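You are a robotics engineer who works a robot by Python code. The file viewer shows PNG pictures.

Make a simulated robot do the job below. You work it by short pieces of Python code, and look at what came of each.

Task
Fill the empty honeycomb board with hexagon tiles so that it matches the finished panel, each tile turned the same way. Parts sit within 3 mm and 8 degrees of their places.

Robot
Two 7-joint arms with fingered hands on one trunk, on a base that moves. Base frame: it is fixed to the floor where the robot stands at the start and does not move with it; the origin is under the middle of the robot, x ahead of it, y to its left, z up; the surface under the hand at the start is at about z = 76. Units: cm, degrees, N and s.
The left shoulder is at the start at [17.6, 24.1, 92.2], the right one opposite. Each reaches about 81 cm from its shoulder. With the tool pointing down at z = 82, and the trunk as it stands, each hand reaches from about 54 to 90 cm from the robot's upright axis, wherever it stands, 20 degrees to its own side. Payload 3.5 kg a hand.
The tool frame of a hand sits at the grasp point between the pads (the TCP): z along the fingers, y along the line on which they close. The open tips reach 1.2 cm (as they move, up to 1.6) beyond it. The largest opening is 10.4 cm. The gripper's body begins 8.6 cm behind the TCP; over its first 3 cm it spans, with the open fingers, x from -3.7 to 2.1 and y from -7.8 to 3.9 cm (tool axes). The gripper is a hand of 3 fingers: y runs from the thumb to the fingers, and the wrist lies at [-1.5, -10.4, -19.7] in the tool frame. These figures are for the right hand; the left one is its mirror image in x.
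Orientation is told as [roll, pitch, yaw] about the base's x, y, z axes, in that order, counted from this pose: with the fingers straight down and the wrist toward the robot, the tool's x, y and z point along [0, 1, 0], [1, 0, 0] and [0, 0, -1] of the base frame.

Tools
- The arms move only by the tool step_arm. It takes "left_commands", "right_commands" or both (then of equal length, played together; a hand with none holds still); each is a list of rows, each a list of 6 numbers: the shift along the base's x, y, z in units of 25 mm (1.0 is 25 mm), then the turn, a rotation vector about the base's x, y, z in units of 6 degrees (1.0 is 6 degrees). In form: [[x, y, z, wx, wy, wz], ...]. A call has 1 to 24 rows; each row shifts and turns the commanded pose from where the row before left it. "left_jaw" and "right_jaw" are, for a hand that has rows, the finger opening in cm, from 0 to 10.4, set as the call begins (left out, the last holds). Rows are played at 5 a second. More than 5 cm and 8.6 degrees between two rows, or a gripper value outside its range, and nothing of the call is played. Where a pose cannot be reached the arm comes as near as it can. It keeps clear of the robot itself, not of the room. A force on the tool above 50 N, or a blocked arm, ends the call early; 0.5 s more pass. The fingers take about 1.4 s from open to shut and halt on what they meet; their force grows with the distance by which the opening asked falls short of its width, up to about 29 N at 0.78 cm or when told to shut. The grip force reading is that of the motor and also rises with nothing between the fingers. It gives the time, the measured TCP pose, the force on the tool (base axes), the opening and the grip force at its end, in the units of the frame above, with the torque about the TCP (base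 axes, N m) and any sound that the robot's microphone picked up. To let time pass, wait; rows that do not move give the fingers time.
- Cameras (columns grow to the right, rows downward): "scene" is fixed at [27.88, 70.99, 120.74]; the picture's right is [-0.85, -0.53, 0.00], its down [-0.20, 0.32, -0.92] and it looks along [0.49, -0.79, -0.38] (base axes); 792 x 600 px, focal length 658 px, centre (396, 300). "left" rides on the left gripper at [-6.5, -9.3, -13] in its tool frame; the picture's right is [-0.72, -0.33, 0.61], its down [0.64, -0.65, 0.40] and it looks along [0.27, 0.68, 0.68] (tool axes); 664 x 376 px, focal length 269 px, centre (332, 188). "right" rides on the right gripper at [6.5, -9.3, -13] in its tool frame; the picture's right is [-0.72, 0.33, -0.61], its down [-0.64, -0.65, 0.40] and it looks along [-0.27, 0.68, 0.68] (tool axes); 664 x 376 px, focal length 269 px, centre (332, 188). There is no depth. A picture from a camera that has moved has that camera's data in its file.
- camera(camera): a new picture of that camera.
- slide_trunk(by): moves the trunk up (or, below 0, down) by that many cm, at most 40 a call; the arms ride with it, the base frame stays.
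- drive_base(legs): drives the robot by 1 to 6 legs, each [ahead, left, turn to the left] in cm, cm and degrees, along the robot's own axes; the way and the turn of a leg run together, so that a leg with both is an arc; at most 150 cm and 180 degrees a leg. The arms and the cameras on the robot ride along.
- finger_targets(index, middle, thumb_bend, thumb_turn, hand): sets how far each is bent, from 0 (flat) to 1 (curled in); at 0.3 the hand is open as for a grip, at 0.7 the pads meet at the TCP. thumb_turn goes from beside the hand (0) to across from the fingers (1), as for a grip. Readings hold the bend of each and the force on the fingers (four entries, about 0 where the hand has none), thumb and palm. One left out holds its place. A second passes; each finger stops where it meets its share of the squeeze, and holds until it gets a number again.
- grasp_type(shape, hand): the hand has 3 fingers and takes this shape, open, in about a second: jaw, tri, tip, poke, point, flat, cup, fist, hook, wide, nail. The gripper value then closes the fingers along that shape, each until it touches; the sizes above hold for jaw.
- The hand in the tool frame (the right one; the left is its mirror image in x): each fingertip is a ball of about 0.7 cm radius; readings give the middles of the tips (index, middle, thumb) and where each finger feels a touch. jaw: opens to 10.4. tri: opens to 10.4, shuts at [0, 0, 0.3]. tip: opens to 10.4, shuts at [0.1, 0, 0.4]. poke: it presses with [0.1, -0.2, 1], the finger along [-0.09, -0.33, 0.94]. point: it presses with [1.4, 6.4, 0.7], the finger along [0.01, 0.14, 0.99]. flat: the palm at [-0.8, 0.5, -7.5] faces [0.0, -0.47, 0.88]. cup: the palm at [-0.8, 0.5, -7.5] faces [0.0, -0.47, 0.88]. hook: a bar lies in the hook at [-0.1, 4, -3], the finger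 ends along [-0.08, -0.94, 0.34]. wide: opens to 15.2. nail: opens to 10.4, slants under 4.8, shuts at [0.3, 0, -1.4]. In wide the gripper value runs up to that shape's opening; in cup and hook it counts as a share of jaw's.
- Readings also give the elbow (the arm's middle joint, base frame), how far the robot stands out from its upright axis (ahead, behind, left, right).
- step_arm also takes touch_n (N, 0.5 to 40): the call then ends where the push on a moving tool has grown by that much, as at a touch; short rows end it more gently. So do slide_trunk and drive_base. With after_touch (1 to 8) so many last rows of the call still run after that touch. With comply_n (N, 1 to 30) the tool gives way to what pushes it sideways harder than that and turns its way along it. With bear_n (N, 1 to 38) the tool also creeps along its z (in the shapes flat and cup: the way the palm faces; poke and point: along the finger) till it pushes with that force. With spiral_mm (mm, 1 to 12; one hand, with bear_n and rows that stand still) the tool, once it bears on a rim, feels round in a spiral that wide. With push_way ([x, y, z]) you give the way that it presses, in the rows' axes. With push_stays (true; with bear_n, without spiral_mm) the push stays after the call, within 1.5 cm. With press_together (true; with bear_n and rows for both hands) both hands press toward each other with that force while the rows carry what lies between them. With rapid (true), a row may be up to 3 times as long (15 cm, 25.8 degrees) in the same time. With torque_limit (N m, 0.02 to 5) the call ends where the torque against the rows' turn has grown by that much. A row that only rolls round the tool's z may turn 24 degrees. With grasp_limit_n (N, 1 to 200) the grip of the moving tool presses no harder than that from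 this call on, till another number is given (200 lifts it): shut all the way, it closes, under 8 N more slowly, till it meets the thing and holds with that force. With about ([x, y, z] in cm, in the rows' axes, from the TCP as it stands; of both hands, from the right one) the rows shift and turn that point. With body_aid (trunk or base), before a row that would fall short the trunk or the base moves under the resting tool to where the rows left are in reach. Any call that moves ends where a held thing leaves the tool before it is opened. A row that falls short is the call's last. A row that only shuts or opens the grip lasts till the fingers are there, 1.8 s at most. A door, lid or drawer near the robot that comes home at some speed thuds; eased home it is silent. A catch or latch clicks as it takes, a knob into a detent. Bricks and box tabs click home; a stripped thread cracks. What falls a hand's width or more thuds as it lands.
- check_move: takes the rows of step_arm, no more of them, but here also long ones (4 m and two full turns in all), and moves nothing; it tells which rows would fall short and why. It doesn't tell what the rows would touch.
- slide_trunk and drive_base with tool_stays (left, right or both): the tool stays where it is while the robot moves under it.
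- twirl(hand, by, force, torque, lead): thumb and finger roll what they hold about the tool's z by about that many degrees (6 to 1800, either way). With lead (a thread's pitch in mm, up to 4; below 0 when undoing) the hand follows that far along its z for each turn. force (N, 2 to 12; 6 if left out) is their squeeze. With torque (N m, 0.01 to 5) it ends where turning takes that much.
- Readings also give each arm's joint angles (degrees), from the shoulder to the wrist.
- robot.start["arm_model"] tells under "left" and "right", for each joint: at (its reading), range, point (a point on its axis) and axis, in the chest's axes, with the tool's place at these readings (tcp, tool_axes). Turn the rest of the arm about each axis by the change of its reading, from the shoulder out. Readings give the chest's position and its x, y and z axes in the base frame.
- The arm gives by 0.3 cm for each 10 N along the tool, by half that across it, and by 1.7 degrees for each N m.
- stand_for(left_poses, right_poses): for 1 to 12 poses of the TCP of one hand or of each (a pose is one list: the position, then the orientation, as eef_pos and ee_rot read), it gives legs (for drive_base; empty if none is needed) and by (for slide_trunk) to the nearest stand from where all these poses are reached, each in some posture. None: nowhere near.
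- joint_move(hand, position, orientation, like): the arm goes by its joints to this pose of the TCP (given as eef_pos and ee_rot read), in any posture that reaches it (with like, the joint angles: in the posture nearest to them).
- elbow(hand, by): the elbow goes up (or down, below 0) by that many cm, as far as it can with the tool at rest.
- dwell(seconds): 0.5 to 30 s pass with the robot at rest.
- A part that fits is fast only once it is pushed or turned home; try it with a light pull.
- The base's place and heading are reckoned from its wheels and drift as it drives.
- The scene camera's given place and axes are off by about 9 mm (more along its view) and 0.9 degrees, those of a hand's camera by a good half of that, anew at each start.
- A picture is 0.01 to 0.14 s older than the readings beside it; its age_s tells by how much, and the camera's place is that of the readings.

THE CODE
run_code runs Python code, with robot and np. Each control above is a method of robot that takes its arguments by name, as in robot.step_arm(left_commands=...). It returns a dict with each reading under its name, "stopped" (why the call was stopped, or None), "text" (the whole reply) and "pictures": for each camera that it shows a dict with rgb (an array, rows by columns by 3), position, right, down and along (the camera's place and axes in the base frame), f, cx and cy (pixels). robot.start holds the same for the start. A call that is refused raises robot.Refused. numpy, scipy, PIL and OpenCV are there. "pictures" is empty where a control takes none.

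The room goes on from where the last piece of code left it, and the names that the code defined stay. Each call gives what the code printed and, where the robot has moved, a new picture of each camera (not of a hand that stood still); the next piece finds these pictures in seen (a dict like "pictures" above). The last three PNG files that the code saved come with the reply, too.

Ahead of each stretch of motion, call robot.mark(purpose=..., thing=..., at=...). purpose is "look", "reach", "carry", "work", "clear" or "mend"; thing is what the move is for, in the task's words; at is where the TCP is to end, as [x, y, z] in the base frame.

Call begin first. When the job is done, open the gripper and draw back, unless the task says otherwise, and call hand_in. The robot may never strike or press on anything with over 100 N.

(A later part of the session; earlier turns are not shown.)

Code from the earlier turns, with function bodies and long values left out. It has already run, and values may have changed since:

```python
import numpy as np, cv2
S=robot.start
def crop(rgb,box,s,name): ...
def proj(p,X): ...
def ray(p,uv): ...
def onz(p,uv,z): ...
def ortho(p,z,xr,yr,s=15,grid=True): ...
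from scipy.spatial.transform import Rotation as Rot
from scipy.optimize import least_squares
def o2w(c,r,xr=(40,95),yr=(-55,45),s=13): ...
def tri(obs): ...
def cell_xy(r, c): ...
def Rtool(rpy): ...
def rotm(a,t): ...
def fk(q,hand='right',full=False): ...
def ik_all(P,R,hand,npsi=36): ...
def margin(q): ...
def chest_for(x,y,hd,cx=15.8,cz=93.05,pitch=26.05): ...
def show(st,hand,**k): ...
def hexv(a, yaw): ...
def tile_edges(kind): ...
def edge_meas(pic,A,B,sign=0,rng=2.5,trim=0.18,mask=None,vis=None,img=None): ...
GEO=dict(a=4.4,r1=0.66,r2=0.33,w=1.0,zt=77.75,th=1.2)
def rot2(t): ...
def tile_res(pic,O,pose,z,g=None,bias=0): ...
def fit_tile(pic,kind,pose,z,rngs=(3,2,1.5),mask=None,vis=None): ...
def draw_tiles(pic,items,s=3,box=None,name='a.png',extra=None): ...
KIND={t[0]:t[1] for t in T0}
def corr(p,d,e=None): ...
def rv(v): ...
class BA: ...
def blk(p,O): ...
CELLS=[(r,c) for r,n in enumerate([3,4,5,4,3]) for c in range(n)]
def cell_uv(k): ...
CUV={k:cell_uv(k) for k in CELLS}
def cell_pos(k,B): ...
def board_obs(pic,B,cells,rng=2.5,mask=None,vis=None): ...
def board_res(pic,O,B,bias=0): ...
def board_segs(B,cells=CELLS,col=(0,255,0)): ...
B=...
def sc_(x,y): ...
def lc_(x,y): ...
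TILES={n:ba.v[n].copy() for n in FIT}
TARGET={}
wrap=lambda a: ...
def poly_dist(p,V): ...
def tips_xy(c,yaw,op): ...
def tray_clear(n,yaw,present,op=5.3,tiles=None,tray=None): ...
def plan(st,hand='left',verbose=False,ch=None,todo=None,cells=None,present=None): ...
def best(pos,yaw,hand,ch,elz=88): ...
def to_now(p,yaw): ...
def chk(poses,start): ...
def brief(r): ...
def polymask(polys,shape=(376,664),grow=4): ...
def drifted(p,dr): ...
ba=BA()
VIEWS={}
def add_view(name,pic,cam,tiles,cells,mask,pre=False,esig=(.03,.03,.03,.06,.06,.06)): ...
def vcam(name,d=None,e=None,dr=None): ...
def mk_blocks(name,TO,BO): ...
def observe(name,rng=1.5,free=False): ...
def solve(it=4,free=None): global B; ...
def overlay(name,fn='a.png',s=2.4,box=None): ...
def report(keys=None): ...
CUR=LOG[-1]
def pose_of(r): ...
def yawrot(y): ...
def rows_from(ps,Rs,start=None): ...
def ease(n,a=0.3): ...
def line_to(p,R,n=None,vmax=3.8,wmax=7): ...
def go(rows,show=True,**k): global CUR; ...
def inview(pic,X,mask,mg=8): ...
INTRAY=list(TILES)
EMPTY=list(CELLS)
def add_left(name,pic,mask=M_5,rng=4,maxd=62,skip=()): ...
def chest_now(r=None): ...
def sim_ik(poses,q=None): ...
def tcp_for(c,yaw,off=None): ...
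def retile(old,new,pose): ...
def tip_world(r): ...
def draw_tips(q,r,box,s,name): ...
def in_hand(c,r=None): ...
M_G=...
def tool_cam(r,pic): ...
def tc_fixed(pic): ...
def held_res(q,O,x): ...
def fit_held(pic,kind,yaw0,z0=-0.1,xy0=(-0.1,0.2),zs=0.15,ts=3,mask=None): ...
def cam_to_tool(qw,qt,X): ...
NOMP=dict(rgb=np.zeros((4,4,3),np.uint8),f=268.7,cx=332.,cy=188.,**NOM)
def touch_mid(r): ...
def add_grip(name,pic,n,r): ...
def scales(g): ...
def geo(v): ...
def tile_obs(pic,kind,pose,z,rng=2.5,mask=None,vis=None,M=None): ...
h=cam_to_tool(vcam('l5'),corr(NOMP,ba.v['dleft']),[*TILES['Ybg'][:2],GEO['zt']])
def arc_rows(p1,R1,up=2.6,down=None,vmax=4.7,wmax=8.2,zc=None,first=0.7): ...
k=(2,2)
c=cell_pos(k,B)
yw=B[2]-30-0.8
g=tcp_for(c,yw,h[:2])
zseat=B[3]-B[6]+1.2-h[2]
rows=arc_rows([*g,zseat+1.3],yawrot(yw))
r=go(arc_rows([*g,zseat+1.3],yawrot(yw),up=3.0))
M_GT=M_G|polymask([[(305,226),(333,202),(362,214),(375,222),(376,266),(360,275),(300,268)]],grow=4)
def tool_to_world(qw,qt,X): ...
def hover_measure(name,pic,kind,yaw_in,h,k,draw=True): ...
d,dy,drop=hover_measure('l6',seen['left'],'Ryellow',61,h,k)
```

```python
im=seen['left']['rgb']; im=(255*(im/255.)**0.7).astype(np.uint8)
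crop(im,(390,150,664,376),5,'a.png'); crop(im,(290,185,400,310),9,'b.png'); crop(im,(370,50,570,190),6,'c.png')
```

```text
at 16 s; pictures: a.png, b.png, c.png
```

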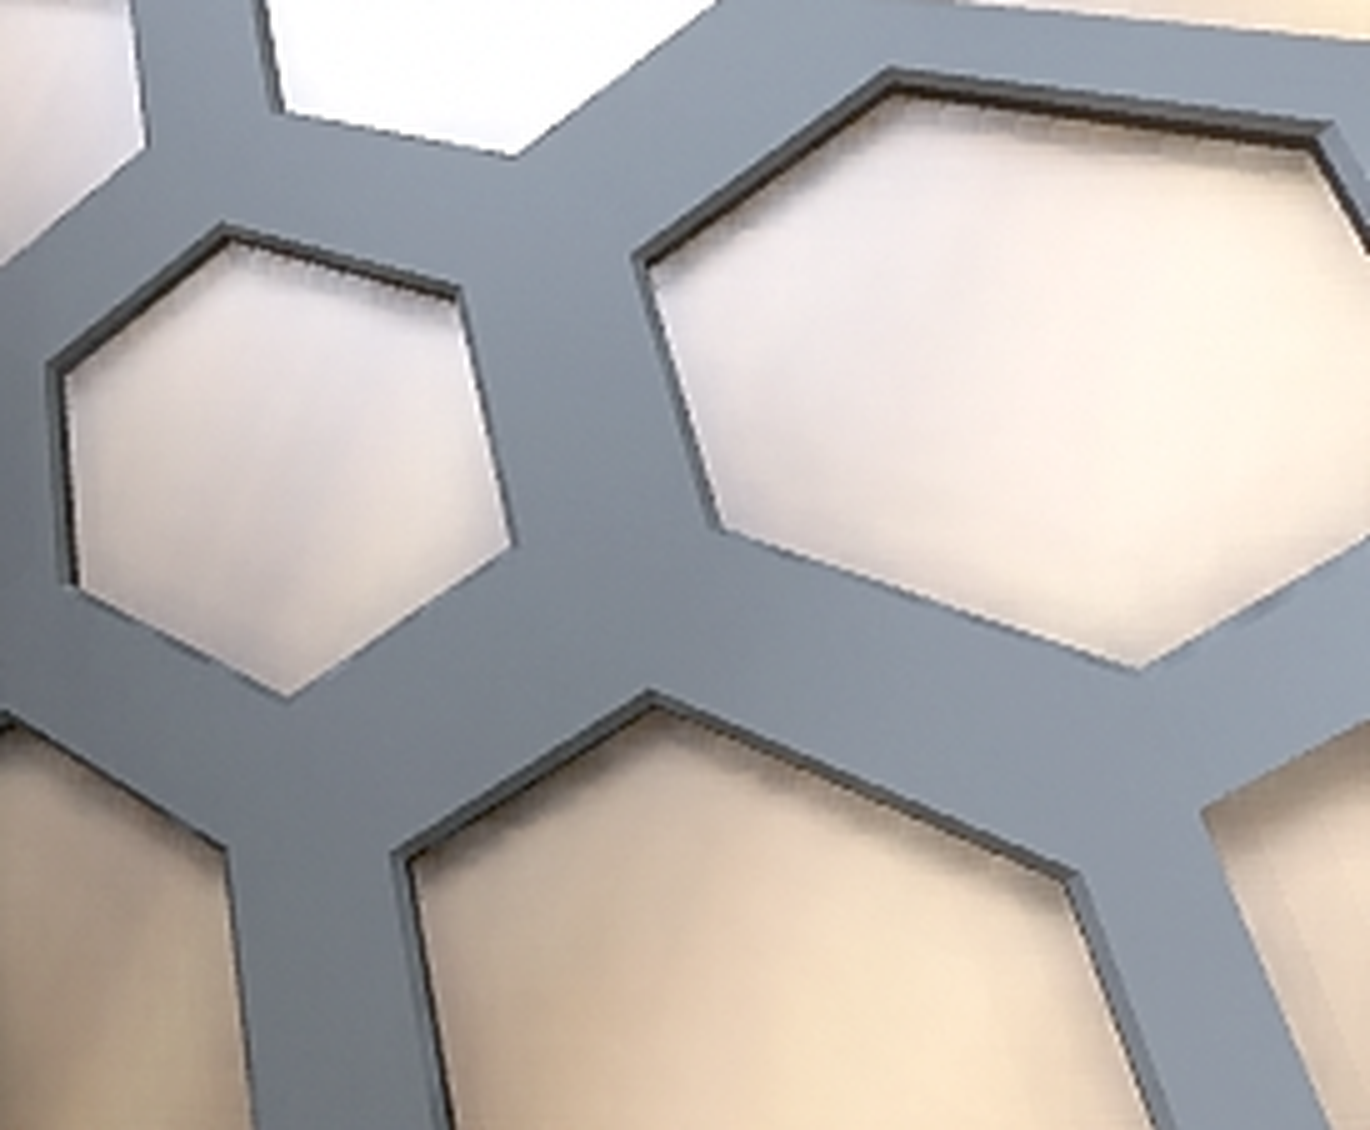

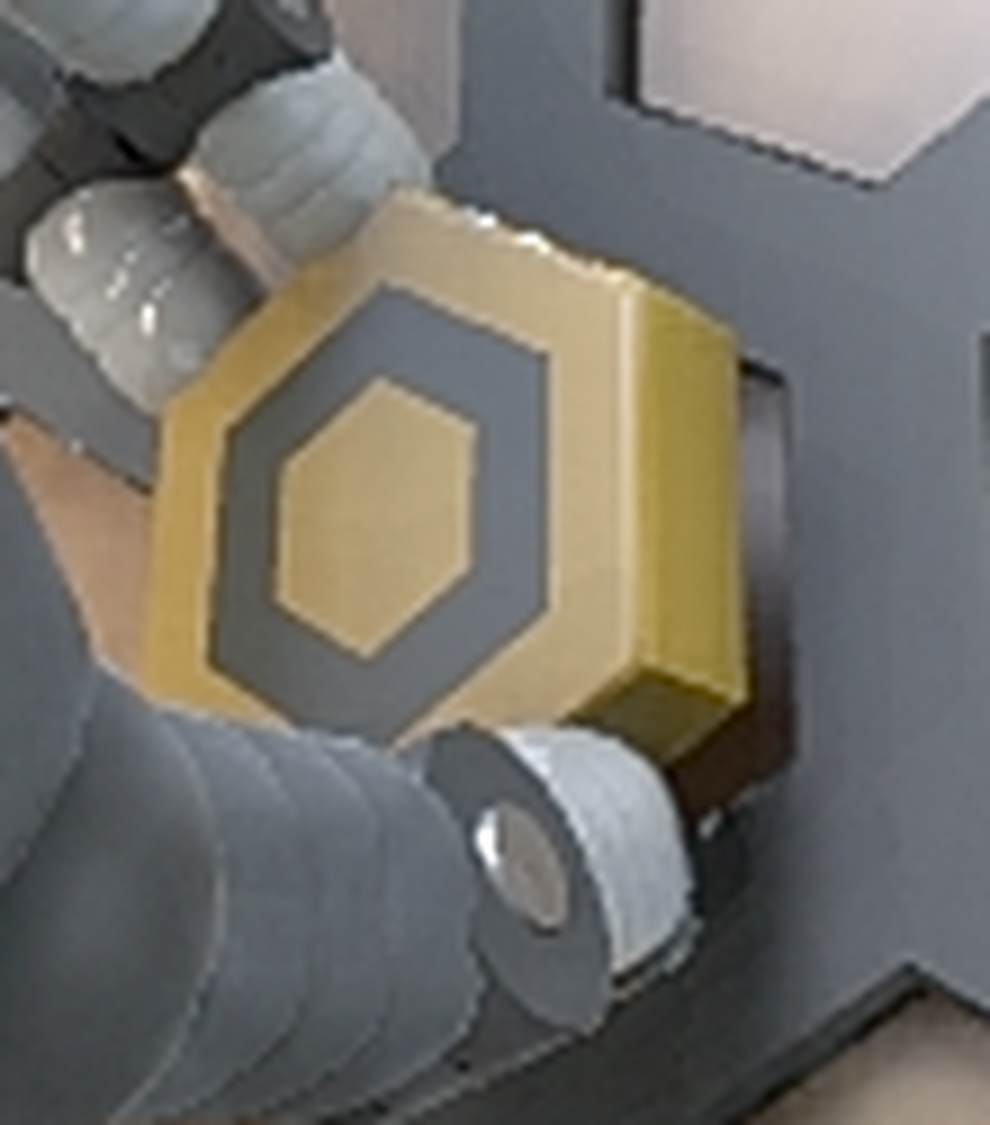

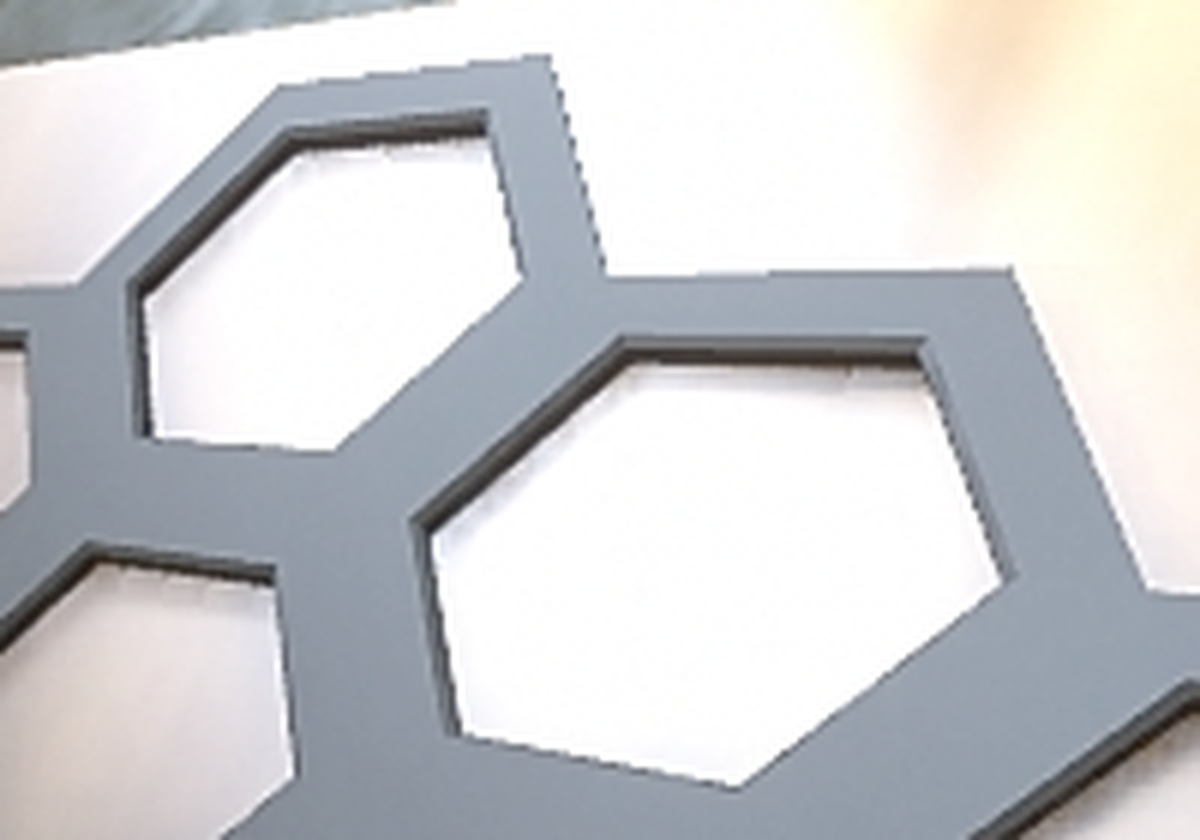

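```python
def set_rows(d,dy,drop,over=0.2):
    rows=[]; fast=drop-0.62
    n=max(1,int(np.ceil(fast/0.45)))
    for i in range(n): rows.append([*(d/2.5 if i==0 else (0,0)),-fast/n/2.5,0,0,dy/6 if i==0 else 0])
    m=int(np.ceil((0.62+over)/0.14))
    rows+=[[0,0,-(0.62+over)/m/2.5,0,0,0]]*m
    return rows
z0=CUR['left_eef_pos'][2]
r=go(set_rows(d,dy,drop),touch_n=3.5); print(r.get('left_touch'),r['left_moment'],z0-r['left_eef_pos'][2]); print([k for k in r if k not in S])
```

```text
t 18.3 pos [65.71, -48.01, 79.45] rot [0.0, 0.1, -42.3] F [-0.3, -1.1, 0.4] w 3.95 gf 10.2 stop stopped in row 8 (left hand): the force on the tool changed by as much as was asked; the commanded pose now lies on the row's line, as far along as the tool got
   tips [[-0.55, 2.51, 0.35], [1.11, 2.54, 0.39], [-0.1, -2.92, 0.28]] ff [6.5, 3.6, 0.0, 0.1, 9.2, 0.1] q [121.9, 22.4, -84.6, 97.7, 64.9, -77.3, 59.9] elb [61.11, -11.98, 95.75] chest [19.7, -29.39, 93.31]
[[-0.65, 2.09, 0.37], [1.04, 1.98, 0.35], [-0.14, -2.22, 0.33]] [-0.01, -0.01, -0.01] 0.8699999999999903
['left_touch', "left joints allow a turn about the tool's z of", 'stopped in row 8 (left hand)']
at 18 s; pictures: scene, left
```

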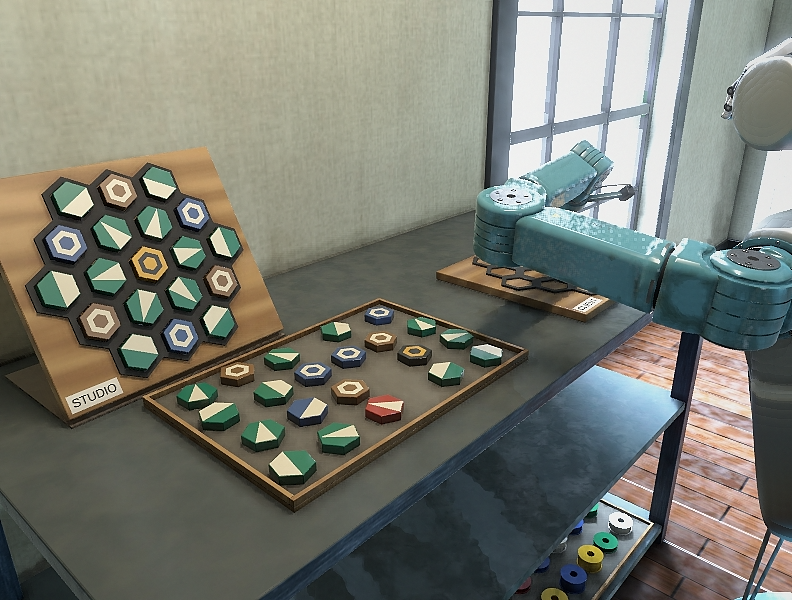

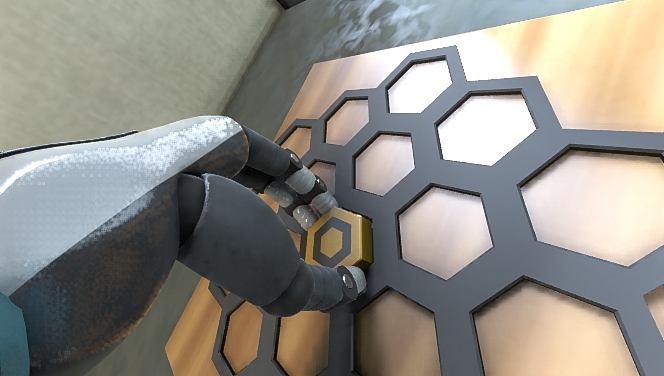

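```python
d,dy,drop=hover_measure('l7',seen['left'],'Ryellow',61,h,k)
im=seen['left']['rgb']; im=(255*(im/255.)**0.7).astype(np.uint8); crop(im,(290,185,400,310),9,'b.png')
```

```text
l7 (2381, np.float64(0.09763397124836924)) e [-0.07  0.    0.04 -0.07  0.01  0.01] [] 10
held [-0.15  0.12 61.82] rms 0.18 26 6dof [-2.300e-01  6.000e-02  6.148e+01  5.000e-02 -9.700e-01  3.000e-01]
tile at [ 65.61 -47.71  79.26] need [-0.021 -0.064] dyaw 0.35 drop 0.22 tilt [ 0.1  -0.08]
at 18 s; pictures: a.png, b.png
```

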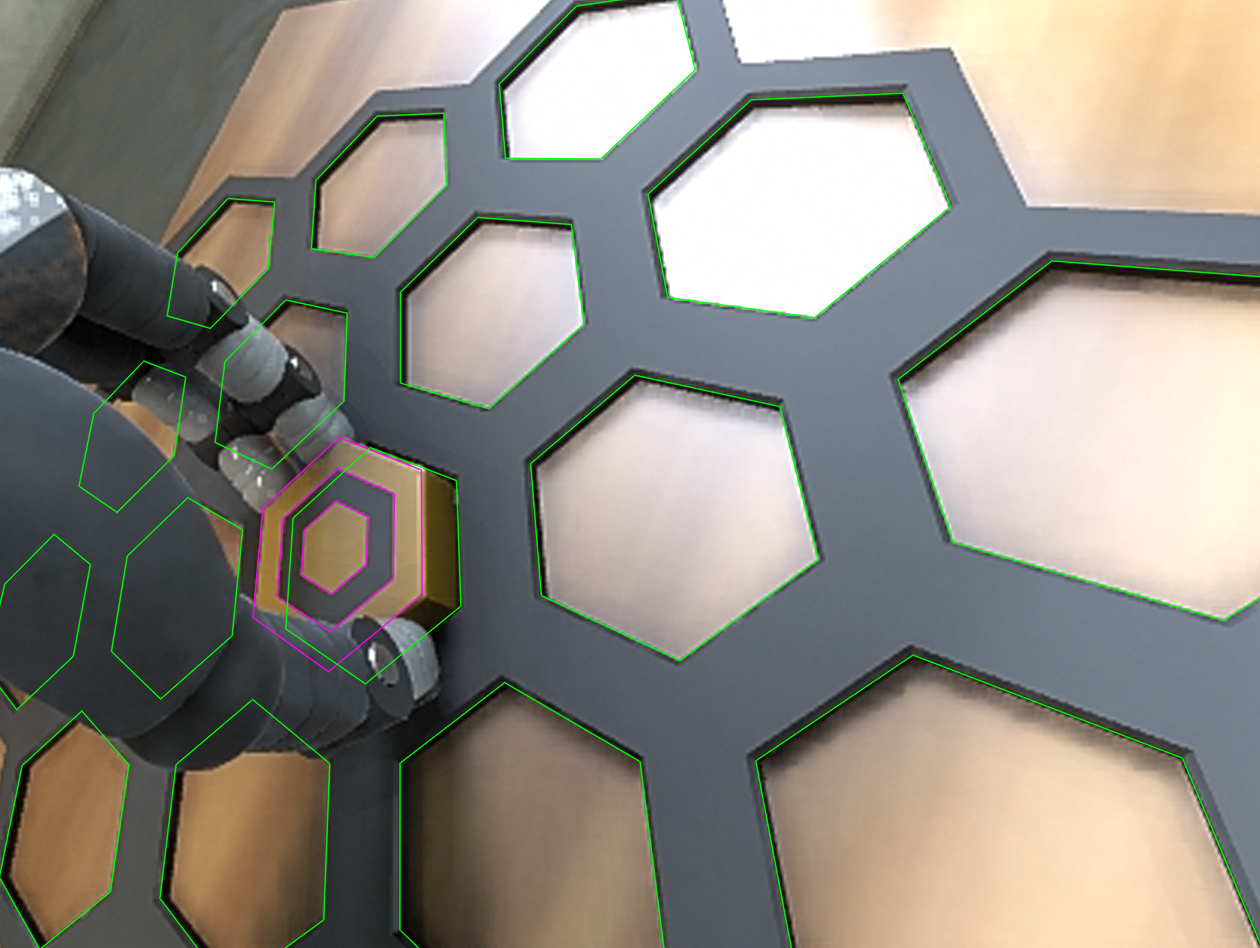

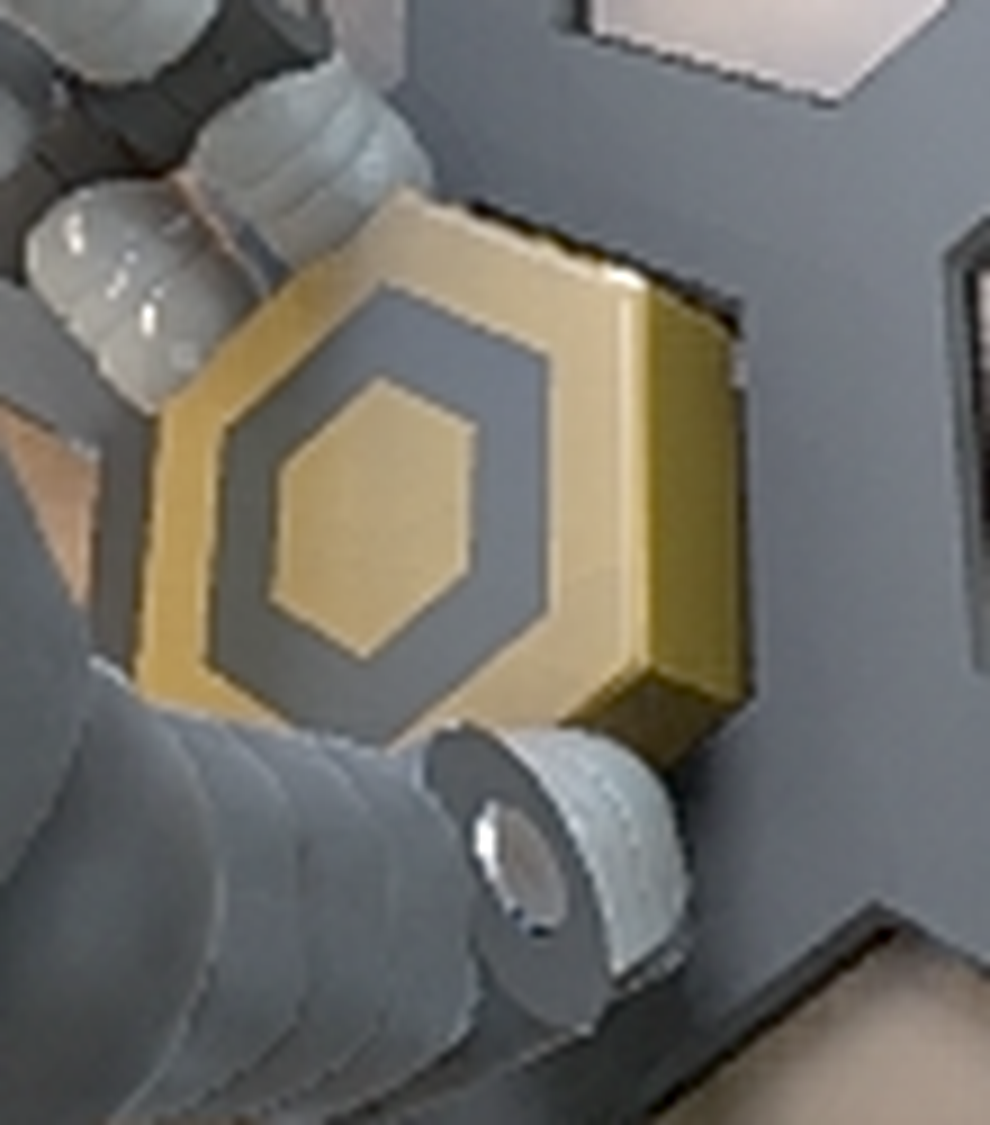

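```python
robot.mark(purpose='clear',thing='yellow ring tile',at=CUR['left_eef_pos'])
r=go([[0,0,0,0,0,0]],left_jaw=4.8); print([k for k in r if k not in S])
```

```text
t 19.5 pos [65.7, -48.0, 79.45] rot [0.0, 0.1, -42.3] F [-0.4, 0.7, 0.6] w 4.74 gf 0.1 stop None
   tips [[-0.55, 2.97, 0.42], [1.12, 3.09, 0.45], [-0.16, -3.28, 0.34]] ff [0.3, 0.3, 0.1, 0.0, 0.1, 0.0] q [121.8, 22.4, -84.6, 97.7, 64.9, -77.3, 59.9] elb [61.11, -11.98, 95.75] chest [19.69, -29.38, 93.31]
['left_mean force', 'right_mean force', "left joints allow a turn about the tool's z of"]
at 20 s; pictures: scene, left
```

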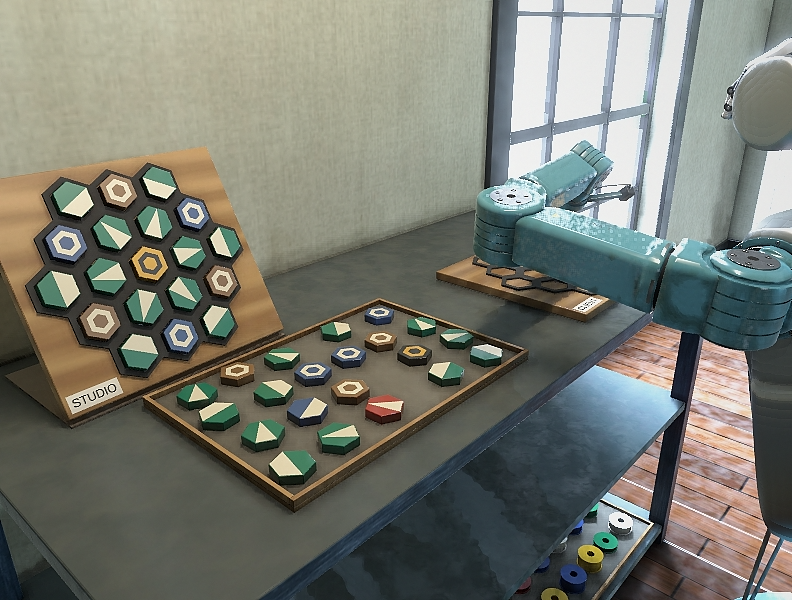

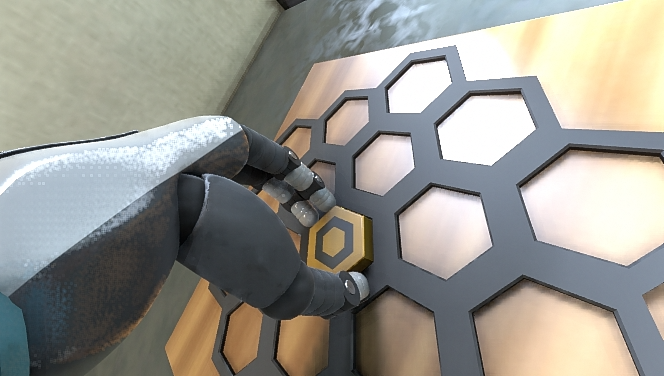

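```python
M_O=polymask([[(0,150),(130,128),(222,113),(250,126),(295,152),(325,182),(337,200),(331,210),(312,227),(303,227),(275,203),(250,184),(243,182),(283,220),(303,262),(338,271),(360,270),(370,292),(335,322),(300,321),(280,321),(250,305),(178,262),(150,310),(85,376),(0,376)]],grow=3)
PLACED={}
def loc_cam(pic,mask,cells,placed=(),rng=4):
    """camera pose from the board's empty cells (and tiles already seated), map held fixed"""
    e=np.zeros(6); sg=np.array([.08,.08,.08,.1,.1,.1]); zt=B[3]-B[6]+1.2
    for g in (rng,2,1.5):
        q=corr(pic,ba.v['dleft'],e)
        cl=[c for c in cells if inview(q,[*cell_pos(c,B),B[3]],mask,0)]
        O=board_obs(q,B,cl,g,mask)
        f=lambda e: np.r_[board_res(corr(pic,ba.v['dleft'],e),O,B,ba.v['bbleft'][0])/.2,e/sg]
        e=least_squares(f,e,loss='soft_l1').x
    return corr(pic,ba.v['dleft'],e),e,len(O)
def seat_check(q,k,mask,yaw=None):
    kind=TARGET[k][0]; zt=B[3]-B[6]+1.2; c=cell_pos(k,B); y0=B[2]+TARGET[k][1]
    pose,e,O=fit_tile(q,kind,[*c,y0],zt,(4,2,1.5),mask)
    if len(O)<8: print(k,'not seen'); return
    f=lambda x: np.r_[held_res(q,O,x)/0.2,(x[3]-zt)/.3,x[4:]/5]
    x=least_squares(f,np.r_[pose,zt,0,0],loss='soft_l1').x
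    print(k,kind,'off',np.round(pose[:2]-c,2),'dyaw',round(pose[2]-y0,1),'rms',round(e,2),len(O),'| free: dz',round(x[3]-zt,2),'tilt',np.round(x[4:],1))
    return pose
EMPTY.remove(k); PLACED[k]='Y'
q,e,n=loc_cam(seen['left'],M_GT,EMPTY); print(e,n); seat_check(q,k,M_O)
# tray rim: inner top edges from the close views
def T_corners(Tp): return Tp[:2]+np.array([[1,1],[1,-1],[-1,-1],[-1,1]])*Tp[3:5]@rot2(Tp[2]).T
pts=[('l3',[170+1343/3,14/3],2,0),('l3',[170+1300/3,24/3],2,1),('l3',[170+386/3,257/3],1,0),('l2',[1287/2.4,741/2.4],2,0),('l2',[1262/2.4,745/2.4],2,1),
('l0',lc_(47,551),0,0),('l0',lc_(754,32),1,0),('l0',lc_(165,1004),3,0),('l0',lc_(1338,427),2,0),('s1',sc_(50,464),0,0),('s1',sc_(996,70),1,0),('s1',sc_(656,880),3,0),('s1',[400+640/5,210+705/5],2,0),('r0',[1320/5,541/5],1,0),('r0',[612/5,888/5],2,0)]
def f(x):
    return np.concatenate([proj(vcam(v),[*T_corners(np.r_[x[:3],x[3:5]-x[6]*inn])[i],x[5]])-uv for v,uv,i,inn in pts])
rr=least_squares(f,[75,7,-10,15,22,77.6,.6],loss='soft_l1'); print(rr.x,np.round(rr.fun,1))
TP=rr.x; TRAY=T_corners(TP)
segs=[(np.r_[C[i],TP[5]],np.r_[C[(i+1)%4],TP[5]],(0,255,255)) for C in (TRAY,T_corners(np.r_[TP[:3],TP[3:5]-0.6])) for i in range(4)]
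segs=[(A+(Bq-A)*t,A+(Bq-A)*(t+.05),c_) for A,Bq,c_ in segs for t in np.arange(0,1,.05)]
draw_tiles(vcam('l3'),[],3,(250,0,664,376),'a.png',segs); draw_tiles(vcam('s1'),[],3,(130,280,540,520),'b.png',segs)
```

```text
[-0.07299518  0.00345068  0.04106128 -0.07630968  0.00577505  0.01123258] 102
(2, 2) Ryellow off [ 0.05 -0.02] dyaw 0.3 rms 0.18 29 | free: dz 0.14 tilt [-0.1  0.4]
[ 75.67830611   6.80886009 -10.74468982  15.01747264  21.93159628
  77.55692129   0.48391908] [-0.9 -0.6  0.5  5.3  0.5 -0.6 -0.6  0.2  0.4  0.2  0.8  0.1 -0.3 -0.7
 -0.3  0.8  0.4 -0.4  0.1  0.  -0.2  0.3  0.1  0.2  0.9 -0.9  0.6  0.3
 -0.2 -0.9]
at 20 s; pictures: a.png, b.png
```

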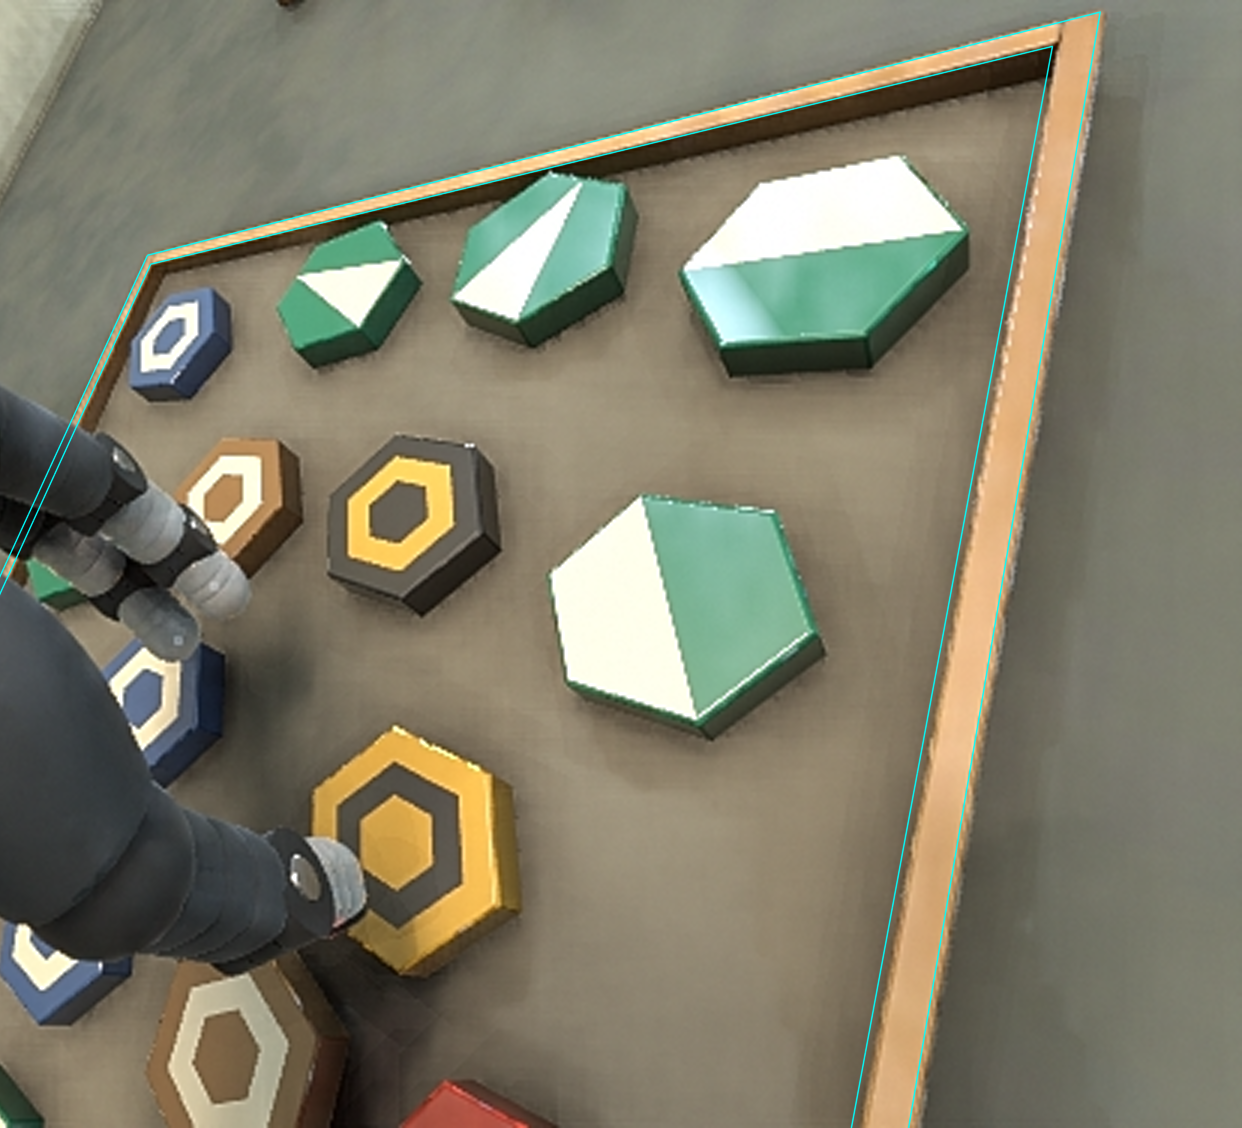

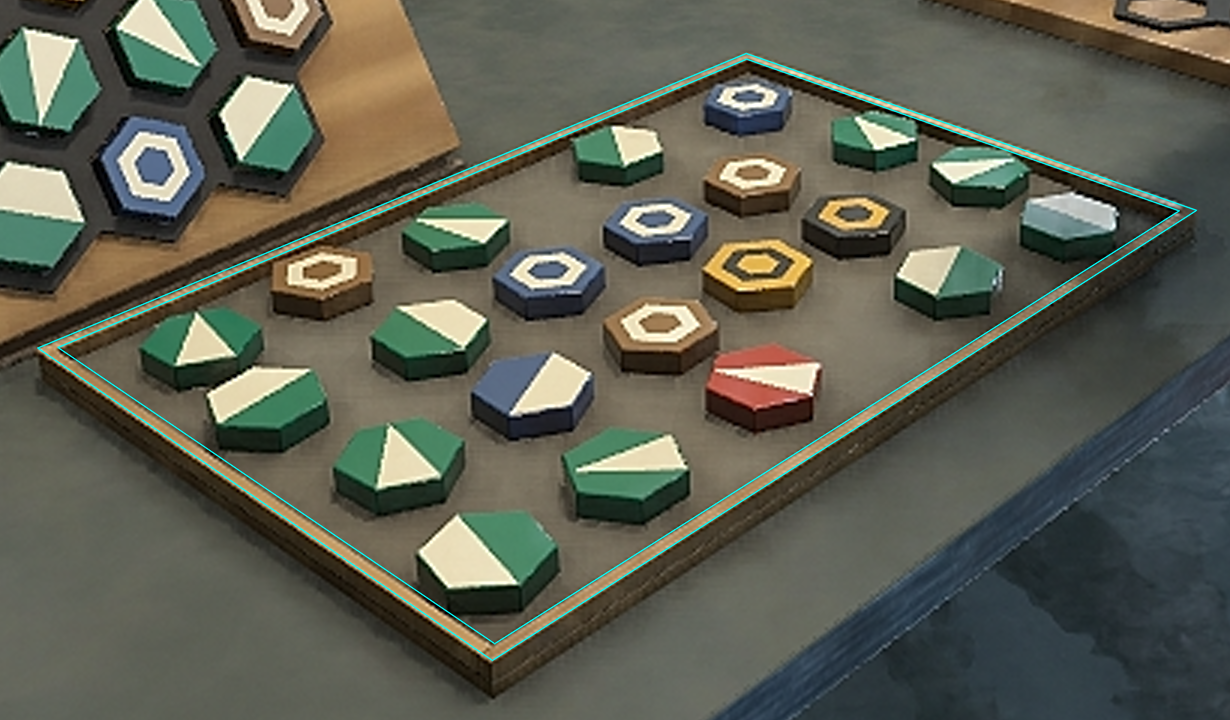

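```python
import random, itertools
def tips_xy(c,yaw,op):
    y=rot2(yaw)@[1,0]; x=rot2(yaw)@[0,1]; hw=(op+1.5)/2
    return [c+x*(-0.6-.2)+y*hw,c+x*(1.1-.2)+y*hw,c+x*(-.2)-y*hw]
def clear_parts(n,yaw,op=5.1):
    T=tips_xy(TILES[n][:2],yaw,op); out={'rim':min(poly_dist(p,TRAY)-0.55-0.68 for p in T)}
    for m in INTRAY:
        if m!=n and np.linalg.norm(TILES[m][:2]-TILES[n][:2])<9:
            out[m]=min(poly_dist(p,TILES[m][:2]+hexv(4.4,TILES[m][2]))-0.7-(0.1 if i==2 else 0) for i,p in enumerate(T))
    return out
def nb(k,yaw):
    p=CUV[k]+rot2(yaw-B[2])@[1,0]
    for c in CELLS:
        if np.linalg.norm(CUV[c]-p)<.2: return c
def make_options():
    ch=chest_now(); names=[n for n in INTRAY if n[0]!='X']
    pk={n:[best((*TILES[n][:2],78.5),TILES[n][2]+60*j,'left',ch)[0] for j in range(6)] for n in names}
    pc={k:[best((*cell_pos(k,B),79.5),B[2]+TARGET[k][1]+60*j,'left',ch)[0] for j in range(6)] for k in EMPTY}
    OPT={}
    for n in names:
        cl=[clear_parts(n,TILES[n][2]+60*j) for j in range(6)]
        for k in EMPTY:
            if KIND[n]!=TARGET[k][0]: continue
            L=[]
            for j in range(6):
                for j2 in (range(6) if KIND[n][0]=='R' else [j]):
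                    m1,m2=pk[n][j],pc[k][j2]
                    if min(m1,m2)<2: continue
                    y1,y2=float(wrap(TILES[n][2]+60*j)),float(wrap(B[2]+TARGET[k][1]+60*j2))
                    if not(-110<y1<85 and -110<y2<30): continue
                    c=abs(y1-y2)/25+(abs(y1+15)/60)**2+(abs(y2+55)/55)**2+40/(m1+2)+40/(m2+2)
                    L.append(dict(n=n,k=k,j=j,j2=j2,y1=y1,y2=y2,c=c,m=(m1,m2),cl=cl[j],nf=nb(k,y2),nt=nb(k,y2+180)))
            OPT[n,k]=L
    return names,OPT
def seq_cost(seq,OPT,ret=False):
    gone=set(); full=set(PLACED); tot=0; out=[]; yp=-40
    for i,(n,k) in enumerate(seq):
        bo=None;bc=1e3
        for o in OPT[n,k]:
            cl=min(v for m,v in o['cl'].items() if m not in gone)
            c=o['c']+60*max(0,.3-cl)**2+4*max(0,.45-cl)+1.2*(o['nt'] in full)+.4*(o['nf'] in full)+max(0,abs(o['y1']-yp)-70)/25
            if c<bc: bc,bo,bcl=c,o,cl
        tot+=bc+0.012*i*(CUV[k]@[1,.6]); gone.add(n); full.add(k)
        if bo: yp=bo['y2']; out.append((bo,bcl,bo['nf'] in full,bo['nt'] in full))
    return out if ret else tot
def anneal(seed,names,OPT,N=15000):
    rnd=random.Random(seed); cs=list(EMPTY); seq=[]
    for n in names:
        k=rnd.choice([c for c in cs if TARGET[c][0]==KIND[n]]); cs.remove(k); seq.append((n,k))
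    cur=seq_cost(seq,OPT); bs,bc=list(seq),cur
    for it in range(N):
        T=2*(0.02/2)**(it/N); s=list(seq); a,b=rnd.sample(range(len(s)),2); u=rnd.random()
        if u<.5: s.insert(b,s.pop(a))
        elif KIND[s[a][0]]==KIND[s[b][0]]:
            s[a],s[b]=((s[a][0],s[b][1]),(s[b][0],s[a][1])) if u<.75 else ((s[b][0],s[a][1]),(s[a][0],s[b][1]))
        else: continue
        c=seq_cost(s,OPT)
        if c<cur or rnd.random()<np.exp((cur-c)/T):
            seq,cur=s,c
            if c<bc: bs,bc=list(s),c
    return bc,bs
names,OPT=make_options(); res=[anneal(s,names,OPT) for s in range(5)]; print([round(r_[0],1) for r_ in res])
SEQ=seq_cost(min(res)[1],OPT,True)
for o,cl,nf,nt in SEQ: print(o['n'],o['k'],round(o['y1']),round(o['y2']),np.round(o['m']),'clear',round(cl,2),'nbr f/t',nf,nt,{m:round(float(v),2) for m,v in o['cl'].items() if v<.6})
```

```text
[np.float64(96.2), np.float64(101.7), np.float64(96.2), np.float64(96.3), np.float64(96.2)]
H2 (0, 0) 17 -40 [48. 47.] clear 1.13 nbr f/t False False {}
U1 (1, 0) -40 -40 [51. 45.] clear 0.56 nbr f/t True False {'rim': 0.56}
H6 (2, 0) -100 -100 [28. 47.] clear 0.72 nbr f/t False False {}
W2 (1, 1) -46 -40 [25. 45.] clear 0.71 nbr f/t False False {}
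B1 (0, 1) 42 20 [37. 17.] clear 0.26 nbr f/t False False {'rim': 0.26}
H3 (0, 2) 44 -40 [26. 26.] clear 0.51 nbr f/t False False {'rim': 0.51}
W4 (2, 1) -70 -40 [27. 36.] clear 1.5 nbr f/t True False {}
W5 (1, 2) -29 -40 [27. 38.] clear 0.58 nbr f/t True True {'W6': 0.58}
U2 (1, 3) -48 -40 [45. 25.] clear 1.42 nbr f/t False False {}
W1 (2, 3) 22 -40 [26. 34.] clear 0.63 nbr f/t True False {}
H1 (4, 0) -3 -40 [32. 15.] clear 0.73 nbr f/t False False {'W1': -0.21}
U3 (4, 1) -46 -40 [51. 26.] clear 1.52 nbr f/t False False {}
W3 (3, 2) 22 -100 [39. 45.] clear 1.26 nbr f/t False False {}
H4 (2, 4) -54 -40 [23. 21.] clear 0.07 nbr f/t False False {'rim': 0.07}
W6 (3, 1) -5 -100 [ 7. 45.] clear 2.02 nbr f/t True False {'W5': 0.16}
B2 (3, 0) -103 -100 [26. 38.] clear 3.63 nbr f/t True False {'U3': 0.42}
B3 (3, 3) -66 -40 [36. 28.] clear 1.56 nbr f/t True False {}
H5 (4, 2) -46 -40 [19. 32.] clear 0.44 nbr f/t True False {'XD': 0.44}
at 20 s; pictures: none, as the robot has not moved
```

```python
PPOSE={}   # seated tiles: cell -> name of parameter
ba.add('zp',[B[3]-B[6]+1.2],.15)
def seat_param(k,pose=None):
    nm='P%d%d'%k; KIND[nm]=TARGET[k][0]; mu=[*cell_pos(k,B),B[2]+TARGET[k][1]]
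    ba.add(nm,mu if pose is None else pose,[.08,.08,2],mu); PPOSE[k]=nm
seat_param((2,2))
def vis_fn(q):
    C=np.array([cell_pos(k,B) for k in PLACED]); N=np.array([rot2(B[2]+30+60*i)@[1,0] for i in range(6)]); zt=ba.v['zp'][0]
    def vis(X):
        ok=np.ones(len(X),bool)
        for fr in (0.35,.7,1.0):
            t=(fr*(zt-X[:,2])/(q['position'][2]-X[:,2]))[:,None]; Pp=X[:,:2]+t*(q['position'][:2]-X[:,:2])
            ok&=(((Pp[:,None,:]-C[None])@N.T).max(2)>2.2+0.3).all(1)
        return ok
    return vis
def observe2(name,rng,free):
    V=VIEWS[name]; q=vcam(name); V['vis']=vis_fn(q) if 'vis' not in V else V['vis']
    observe(name,rng,free); c=V['cam']
    for k in V['placed']:
        nm=PPOSE[k]; z=ba.v['zp'][0]
        O=fit_tile(q,KIND[nm],ba.v[nm],z,(rng,2,1.5),V['mask'])[2] if free else tile_obs(q,KIND[nm],ba.v[nm],z,rng,V['mask'])
        if len(O)>=6: V['blocks'].append((['d'+c,'e'+name,nm,'geo','b'+c,'zp'],lambda d,e,t,g,b,zp,O=O: tile_res(vcam(name,d,e),O,t,zp[0],geo(g),b[0])))
NV=[10]
def add_left2(pic,mask,rng=4,maxd=42,skip=(),full=False):
    NV[0]+=1; name='l%d'%NV[0]; q=corr(pic,ba.v['dleft']); near=lambda p: np.linalg.norm(p-q['position'][:2])<maxd
    tl=[n for n in INTRAY if n not in skip and inview(q,[*TILES[n][:2],GEO['zt']],mask) and near(TILES[n][:2])]
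    cl=[k for k in EMPTY if k not in skip and near(cell_pos(k,B)) and any(inview(q,[*(cell_pos(k,B)+v),B[3]],mask,0) for v in hexv(2.5,0))]
    add_view(name,pic,'left',tl,cl,mask,esig=(.075,.075,.075,.08,.08,.08))
    VIEWS[name]['placed']=[k for k in PPOSE if k not in skip and near(cell_pos(k,B)) and inview(q,[*cell_pos(k,B),79.05],mask)]
    fr=None if full else ['e'+name]+tl+[PPOSE[k] for k in VIEWS[name]['placed']]
    observe2(name,rng,True); solve(3,fr); observe2(name,1.5,False); out=solve(2,fr)
    print('  view',name,'e',np.round(ba.v['e'+name],2),'sd',np.round(ba.sd['e'+name][:3],3),len(tl),len(cl),len(VIEWS[name]['placed']))
    return name
def pattern_score(q,kind,pose,z,mask=None):
    """share of sample points whose colour class matches the tile's pattern"""
    g=np.array([(x,y) for x in np.linspace(-.45,.45,19) for y in np.linspace(-.5,.5,21)]); N=np.array([rot2(60*i)@[1,0] for i in range(6)]); hr=2*(g@N.T).max(1)
    if kind[0]=='R': s=np.minimum(GEO['r1']-hr,hr-GEO['r2'])/2
    elif kind[-1]=='W': s=((0.5-g[:,0])*.2887-np.abs(g[:,1]))
    else: s=-g[:,0]
    keep=(hr<.9)&(np.abs(s)>.04); g,s=g[keep],s[keep]
    u=proj(q,np.c_[pose[:2]+g*4.35@rot2(pose[2]).T,np.full(len(g),z)]).astype(int); H,W=q['rgb'].shape[:2]
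    ok=(u[:,0]>=0)&(u[:,0]<W)&(u[:,1]>=0)&(u[:,1]<H); u,s=u[ok],s[ok]
    if mask is not None: ok=~mask[u[:,1],u[:,0]]; u,s=u[ok],s[ok]
    if (s>0).sum()<4 or (s<0).sum()<4: return 0,None
    col=q['rgb'][u[:,1],u[:,0]].astype(float); a,b=np.median(col[s>0],0),np.median(col[s<0],0)
    cls=np.linalg.norm(col-a,axis=1)<np.linalg.norm(col-b,axis=1); right=(a.sum()>b.sum()+40)!=(kind=='Ryellow')
    return float(((cls==(s>0)).mean())*right),b.astype(int).tolist()
def tray_watch(pic):
    q=corr(pic,ba.v['dscene']); bad=[]
    for n in INTRAY:
        p,e,O=fit_tile(q,KIND[n],TILES[n],GEO['zt'],(2,1.5)); sc=pattern_score(q,KIND[n],TILES[n],GEO['zt'])[0]
        if np.linalg.norm(p[:2]-TILES[n][:2])>.3 or sc<.8: bad.append((n,np.round(p-TILES[n],1).tolist(),round(sc,2)))
    print('  tray (scene camera): changed or hidden:',bad); return [b[0] for b in bad]
WORDS={'H':'green half tile','W':'green wedge tile','Rblue':'blue ring tile','Rbrown':'brown ring tile'}
OFF=np.array([-0.12,0.2]); ZG=0.11   # TCP height over the tile's top at the grip
def nominal_yaw(o): return float(wrap(TILES[o['n']][2]+60*o['j']))
def reach(o,hov=2.0):
    n=o['n']; y1=nominal_yaw(o); g=tcp_for(TILES[n],y1)
    robot.mark(purpose='reach',thing=WORDS[KIND[n]],at=[float(g[0]),float(g[1]),round(GEO['zt']+ZG,2)])
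    rows=arc_rows([*g,GEO['zt']+ZG+hov],yawrot(y1),up=2.7,zc=83.0); assert len(rows)<=24,len(rows)
    tx=robot.check_move(left_commands=rows.tolist())['text']; assert tx.startswith('every row is in reach'),tx
    return go(rows)
def shot(cam='left'): return robot.camera(camera=cam)['pictures'][cam]
def qtool(): return corr(NOMP,ba.v['dleft'])
def tcp_seen(name):
    qw,qt=vcam(name),qtool(); P=tool_to_world(qw,qt,[0,0,0]); X=tool_to_world(qw,qt,[1,0,0])-P; U=tool_to_world(qw,qt,[0,0,1])-P
    return P,np.degrees(np.arctan2(X[1],X[0])),U
def aim_grip(o,pic):
    n=o['n']; q=corr(pic,ba.v['dleft'])
    p,e,O=fit_tile(q,KIND[n],TILES[n],GEO['zt'],(5,2.5,1.5),M_O); sc,col=pattern_score(q,KIND[n],p,GEO['zt'],M_O)
    print('  tile',n,'shift',np.round(p-TILES[n],2),'rms',round(e,2),len(O),'pattern',round(sc,2),col)
    assert np.linalg.norm(p[:2]-TILES[n][:2])<.45 and e<.45 and sc>.88 and len(O)>=8,'tile is not where it was'
    name=add_left2(pic,M_O); P,yw,U=tcp_seen(name); y1=nominal_yaw(o)
    d=np.r_[tcp_for(TILES[n],y1,o.get('off')),GEO['zt']+ZG]-P
    print('  correction',np.round(d,2),round(float(wrap(y1-yw)),1),'tilt',np.round(np.degrees(U[:2]),2)); return d,float(wrap(y1-yw)),U
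o=SEQ[0][0]; tray_watch(seen['scene']); r=reach(o); pic=shot(); d,dy,U=aim_grip(o,pic); overlay('l%d'%NV[0])
```

```text
tray (scene camera): changed or hidden: []
t 24.0 pos [80.93, 16.23, 79.93] rot [-0.2, -0.2, 16.5] F [-0.9, 0.0, 0.0] w 4.82 gf 0.1 stop None
   tips [[-0.61, 3.08, 0.39], [1.08, 3.06, 0.41], [0.03, -3.19, 0.34]] ff [0.1, 0.0, 0.0, 0.1, 0.0, 0.1] q [116.4, 95.9, -75.9, 87.3, 69.7, -72.7, 33.0] elb [43.68, 19.42, 92.87] chest [19.82, -29.41, 92.92]
  tile H2 shift [-0.03  0.02 -0.25] rms 0.07 11 pattern 1.0 [55, 89, 68]
  view l11 e [ 0.1   0.01 -0.04 -0.04  0.02  0.06] sd [0.015 0.019 0.014] 6 0 0
  correction [-0.18 -0.31 -1.72] 0.1 tilt [-0.08  0.13]
at 24 s; pictures: scene, left, a.png
```

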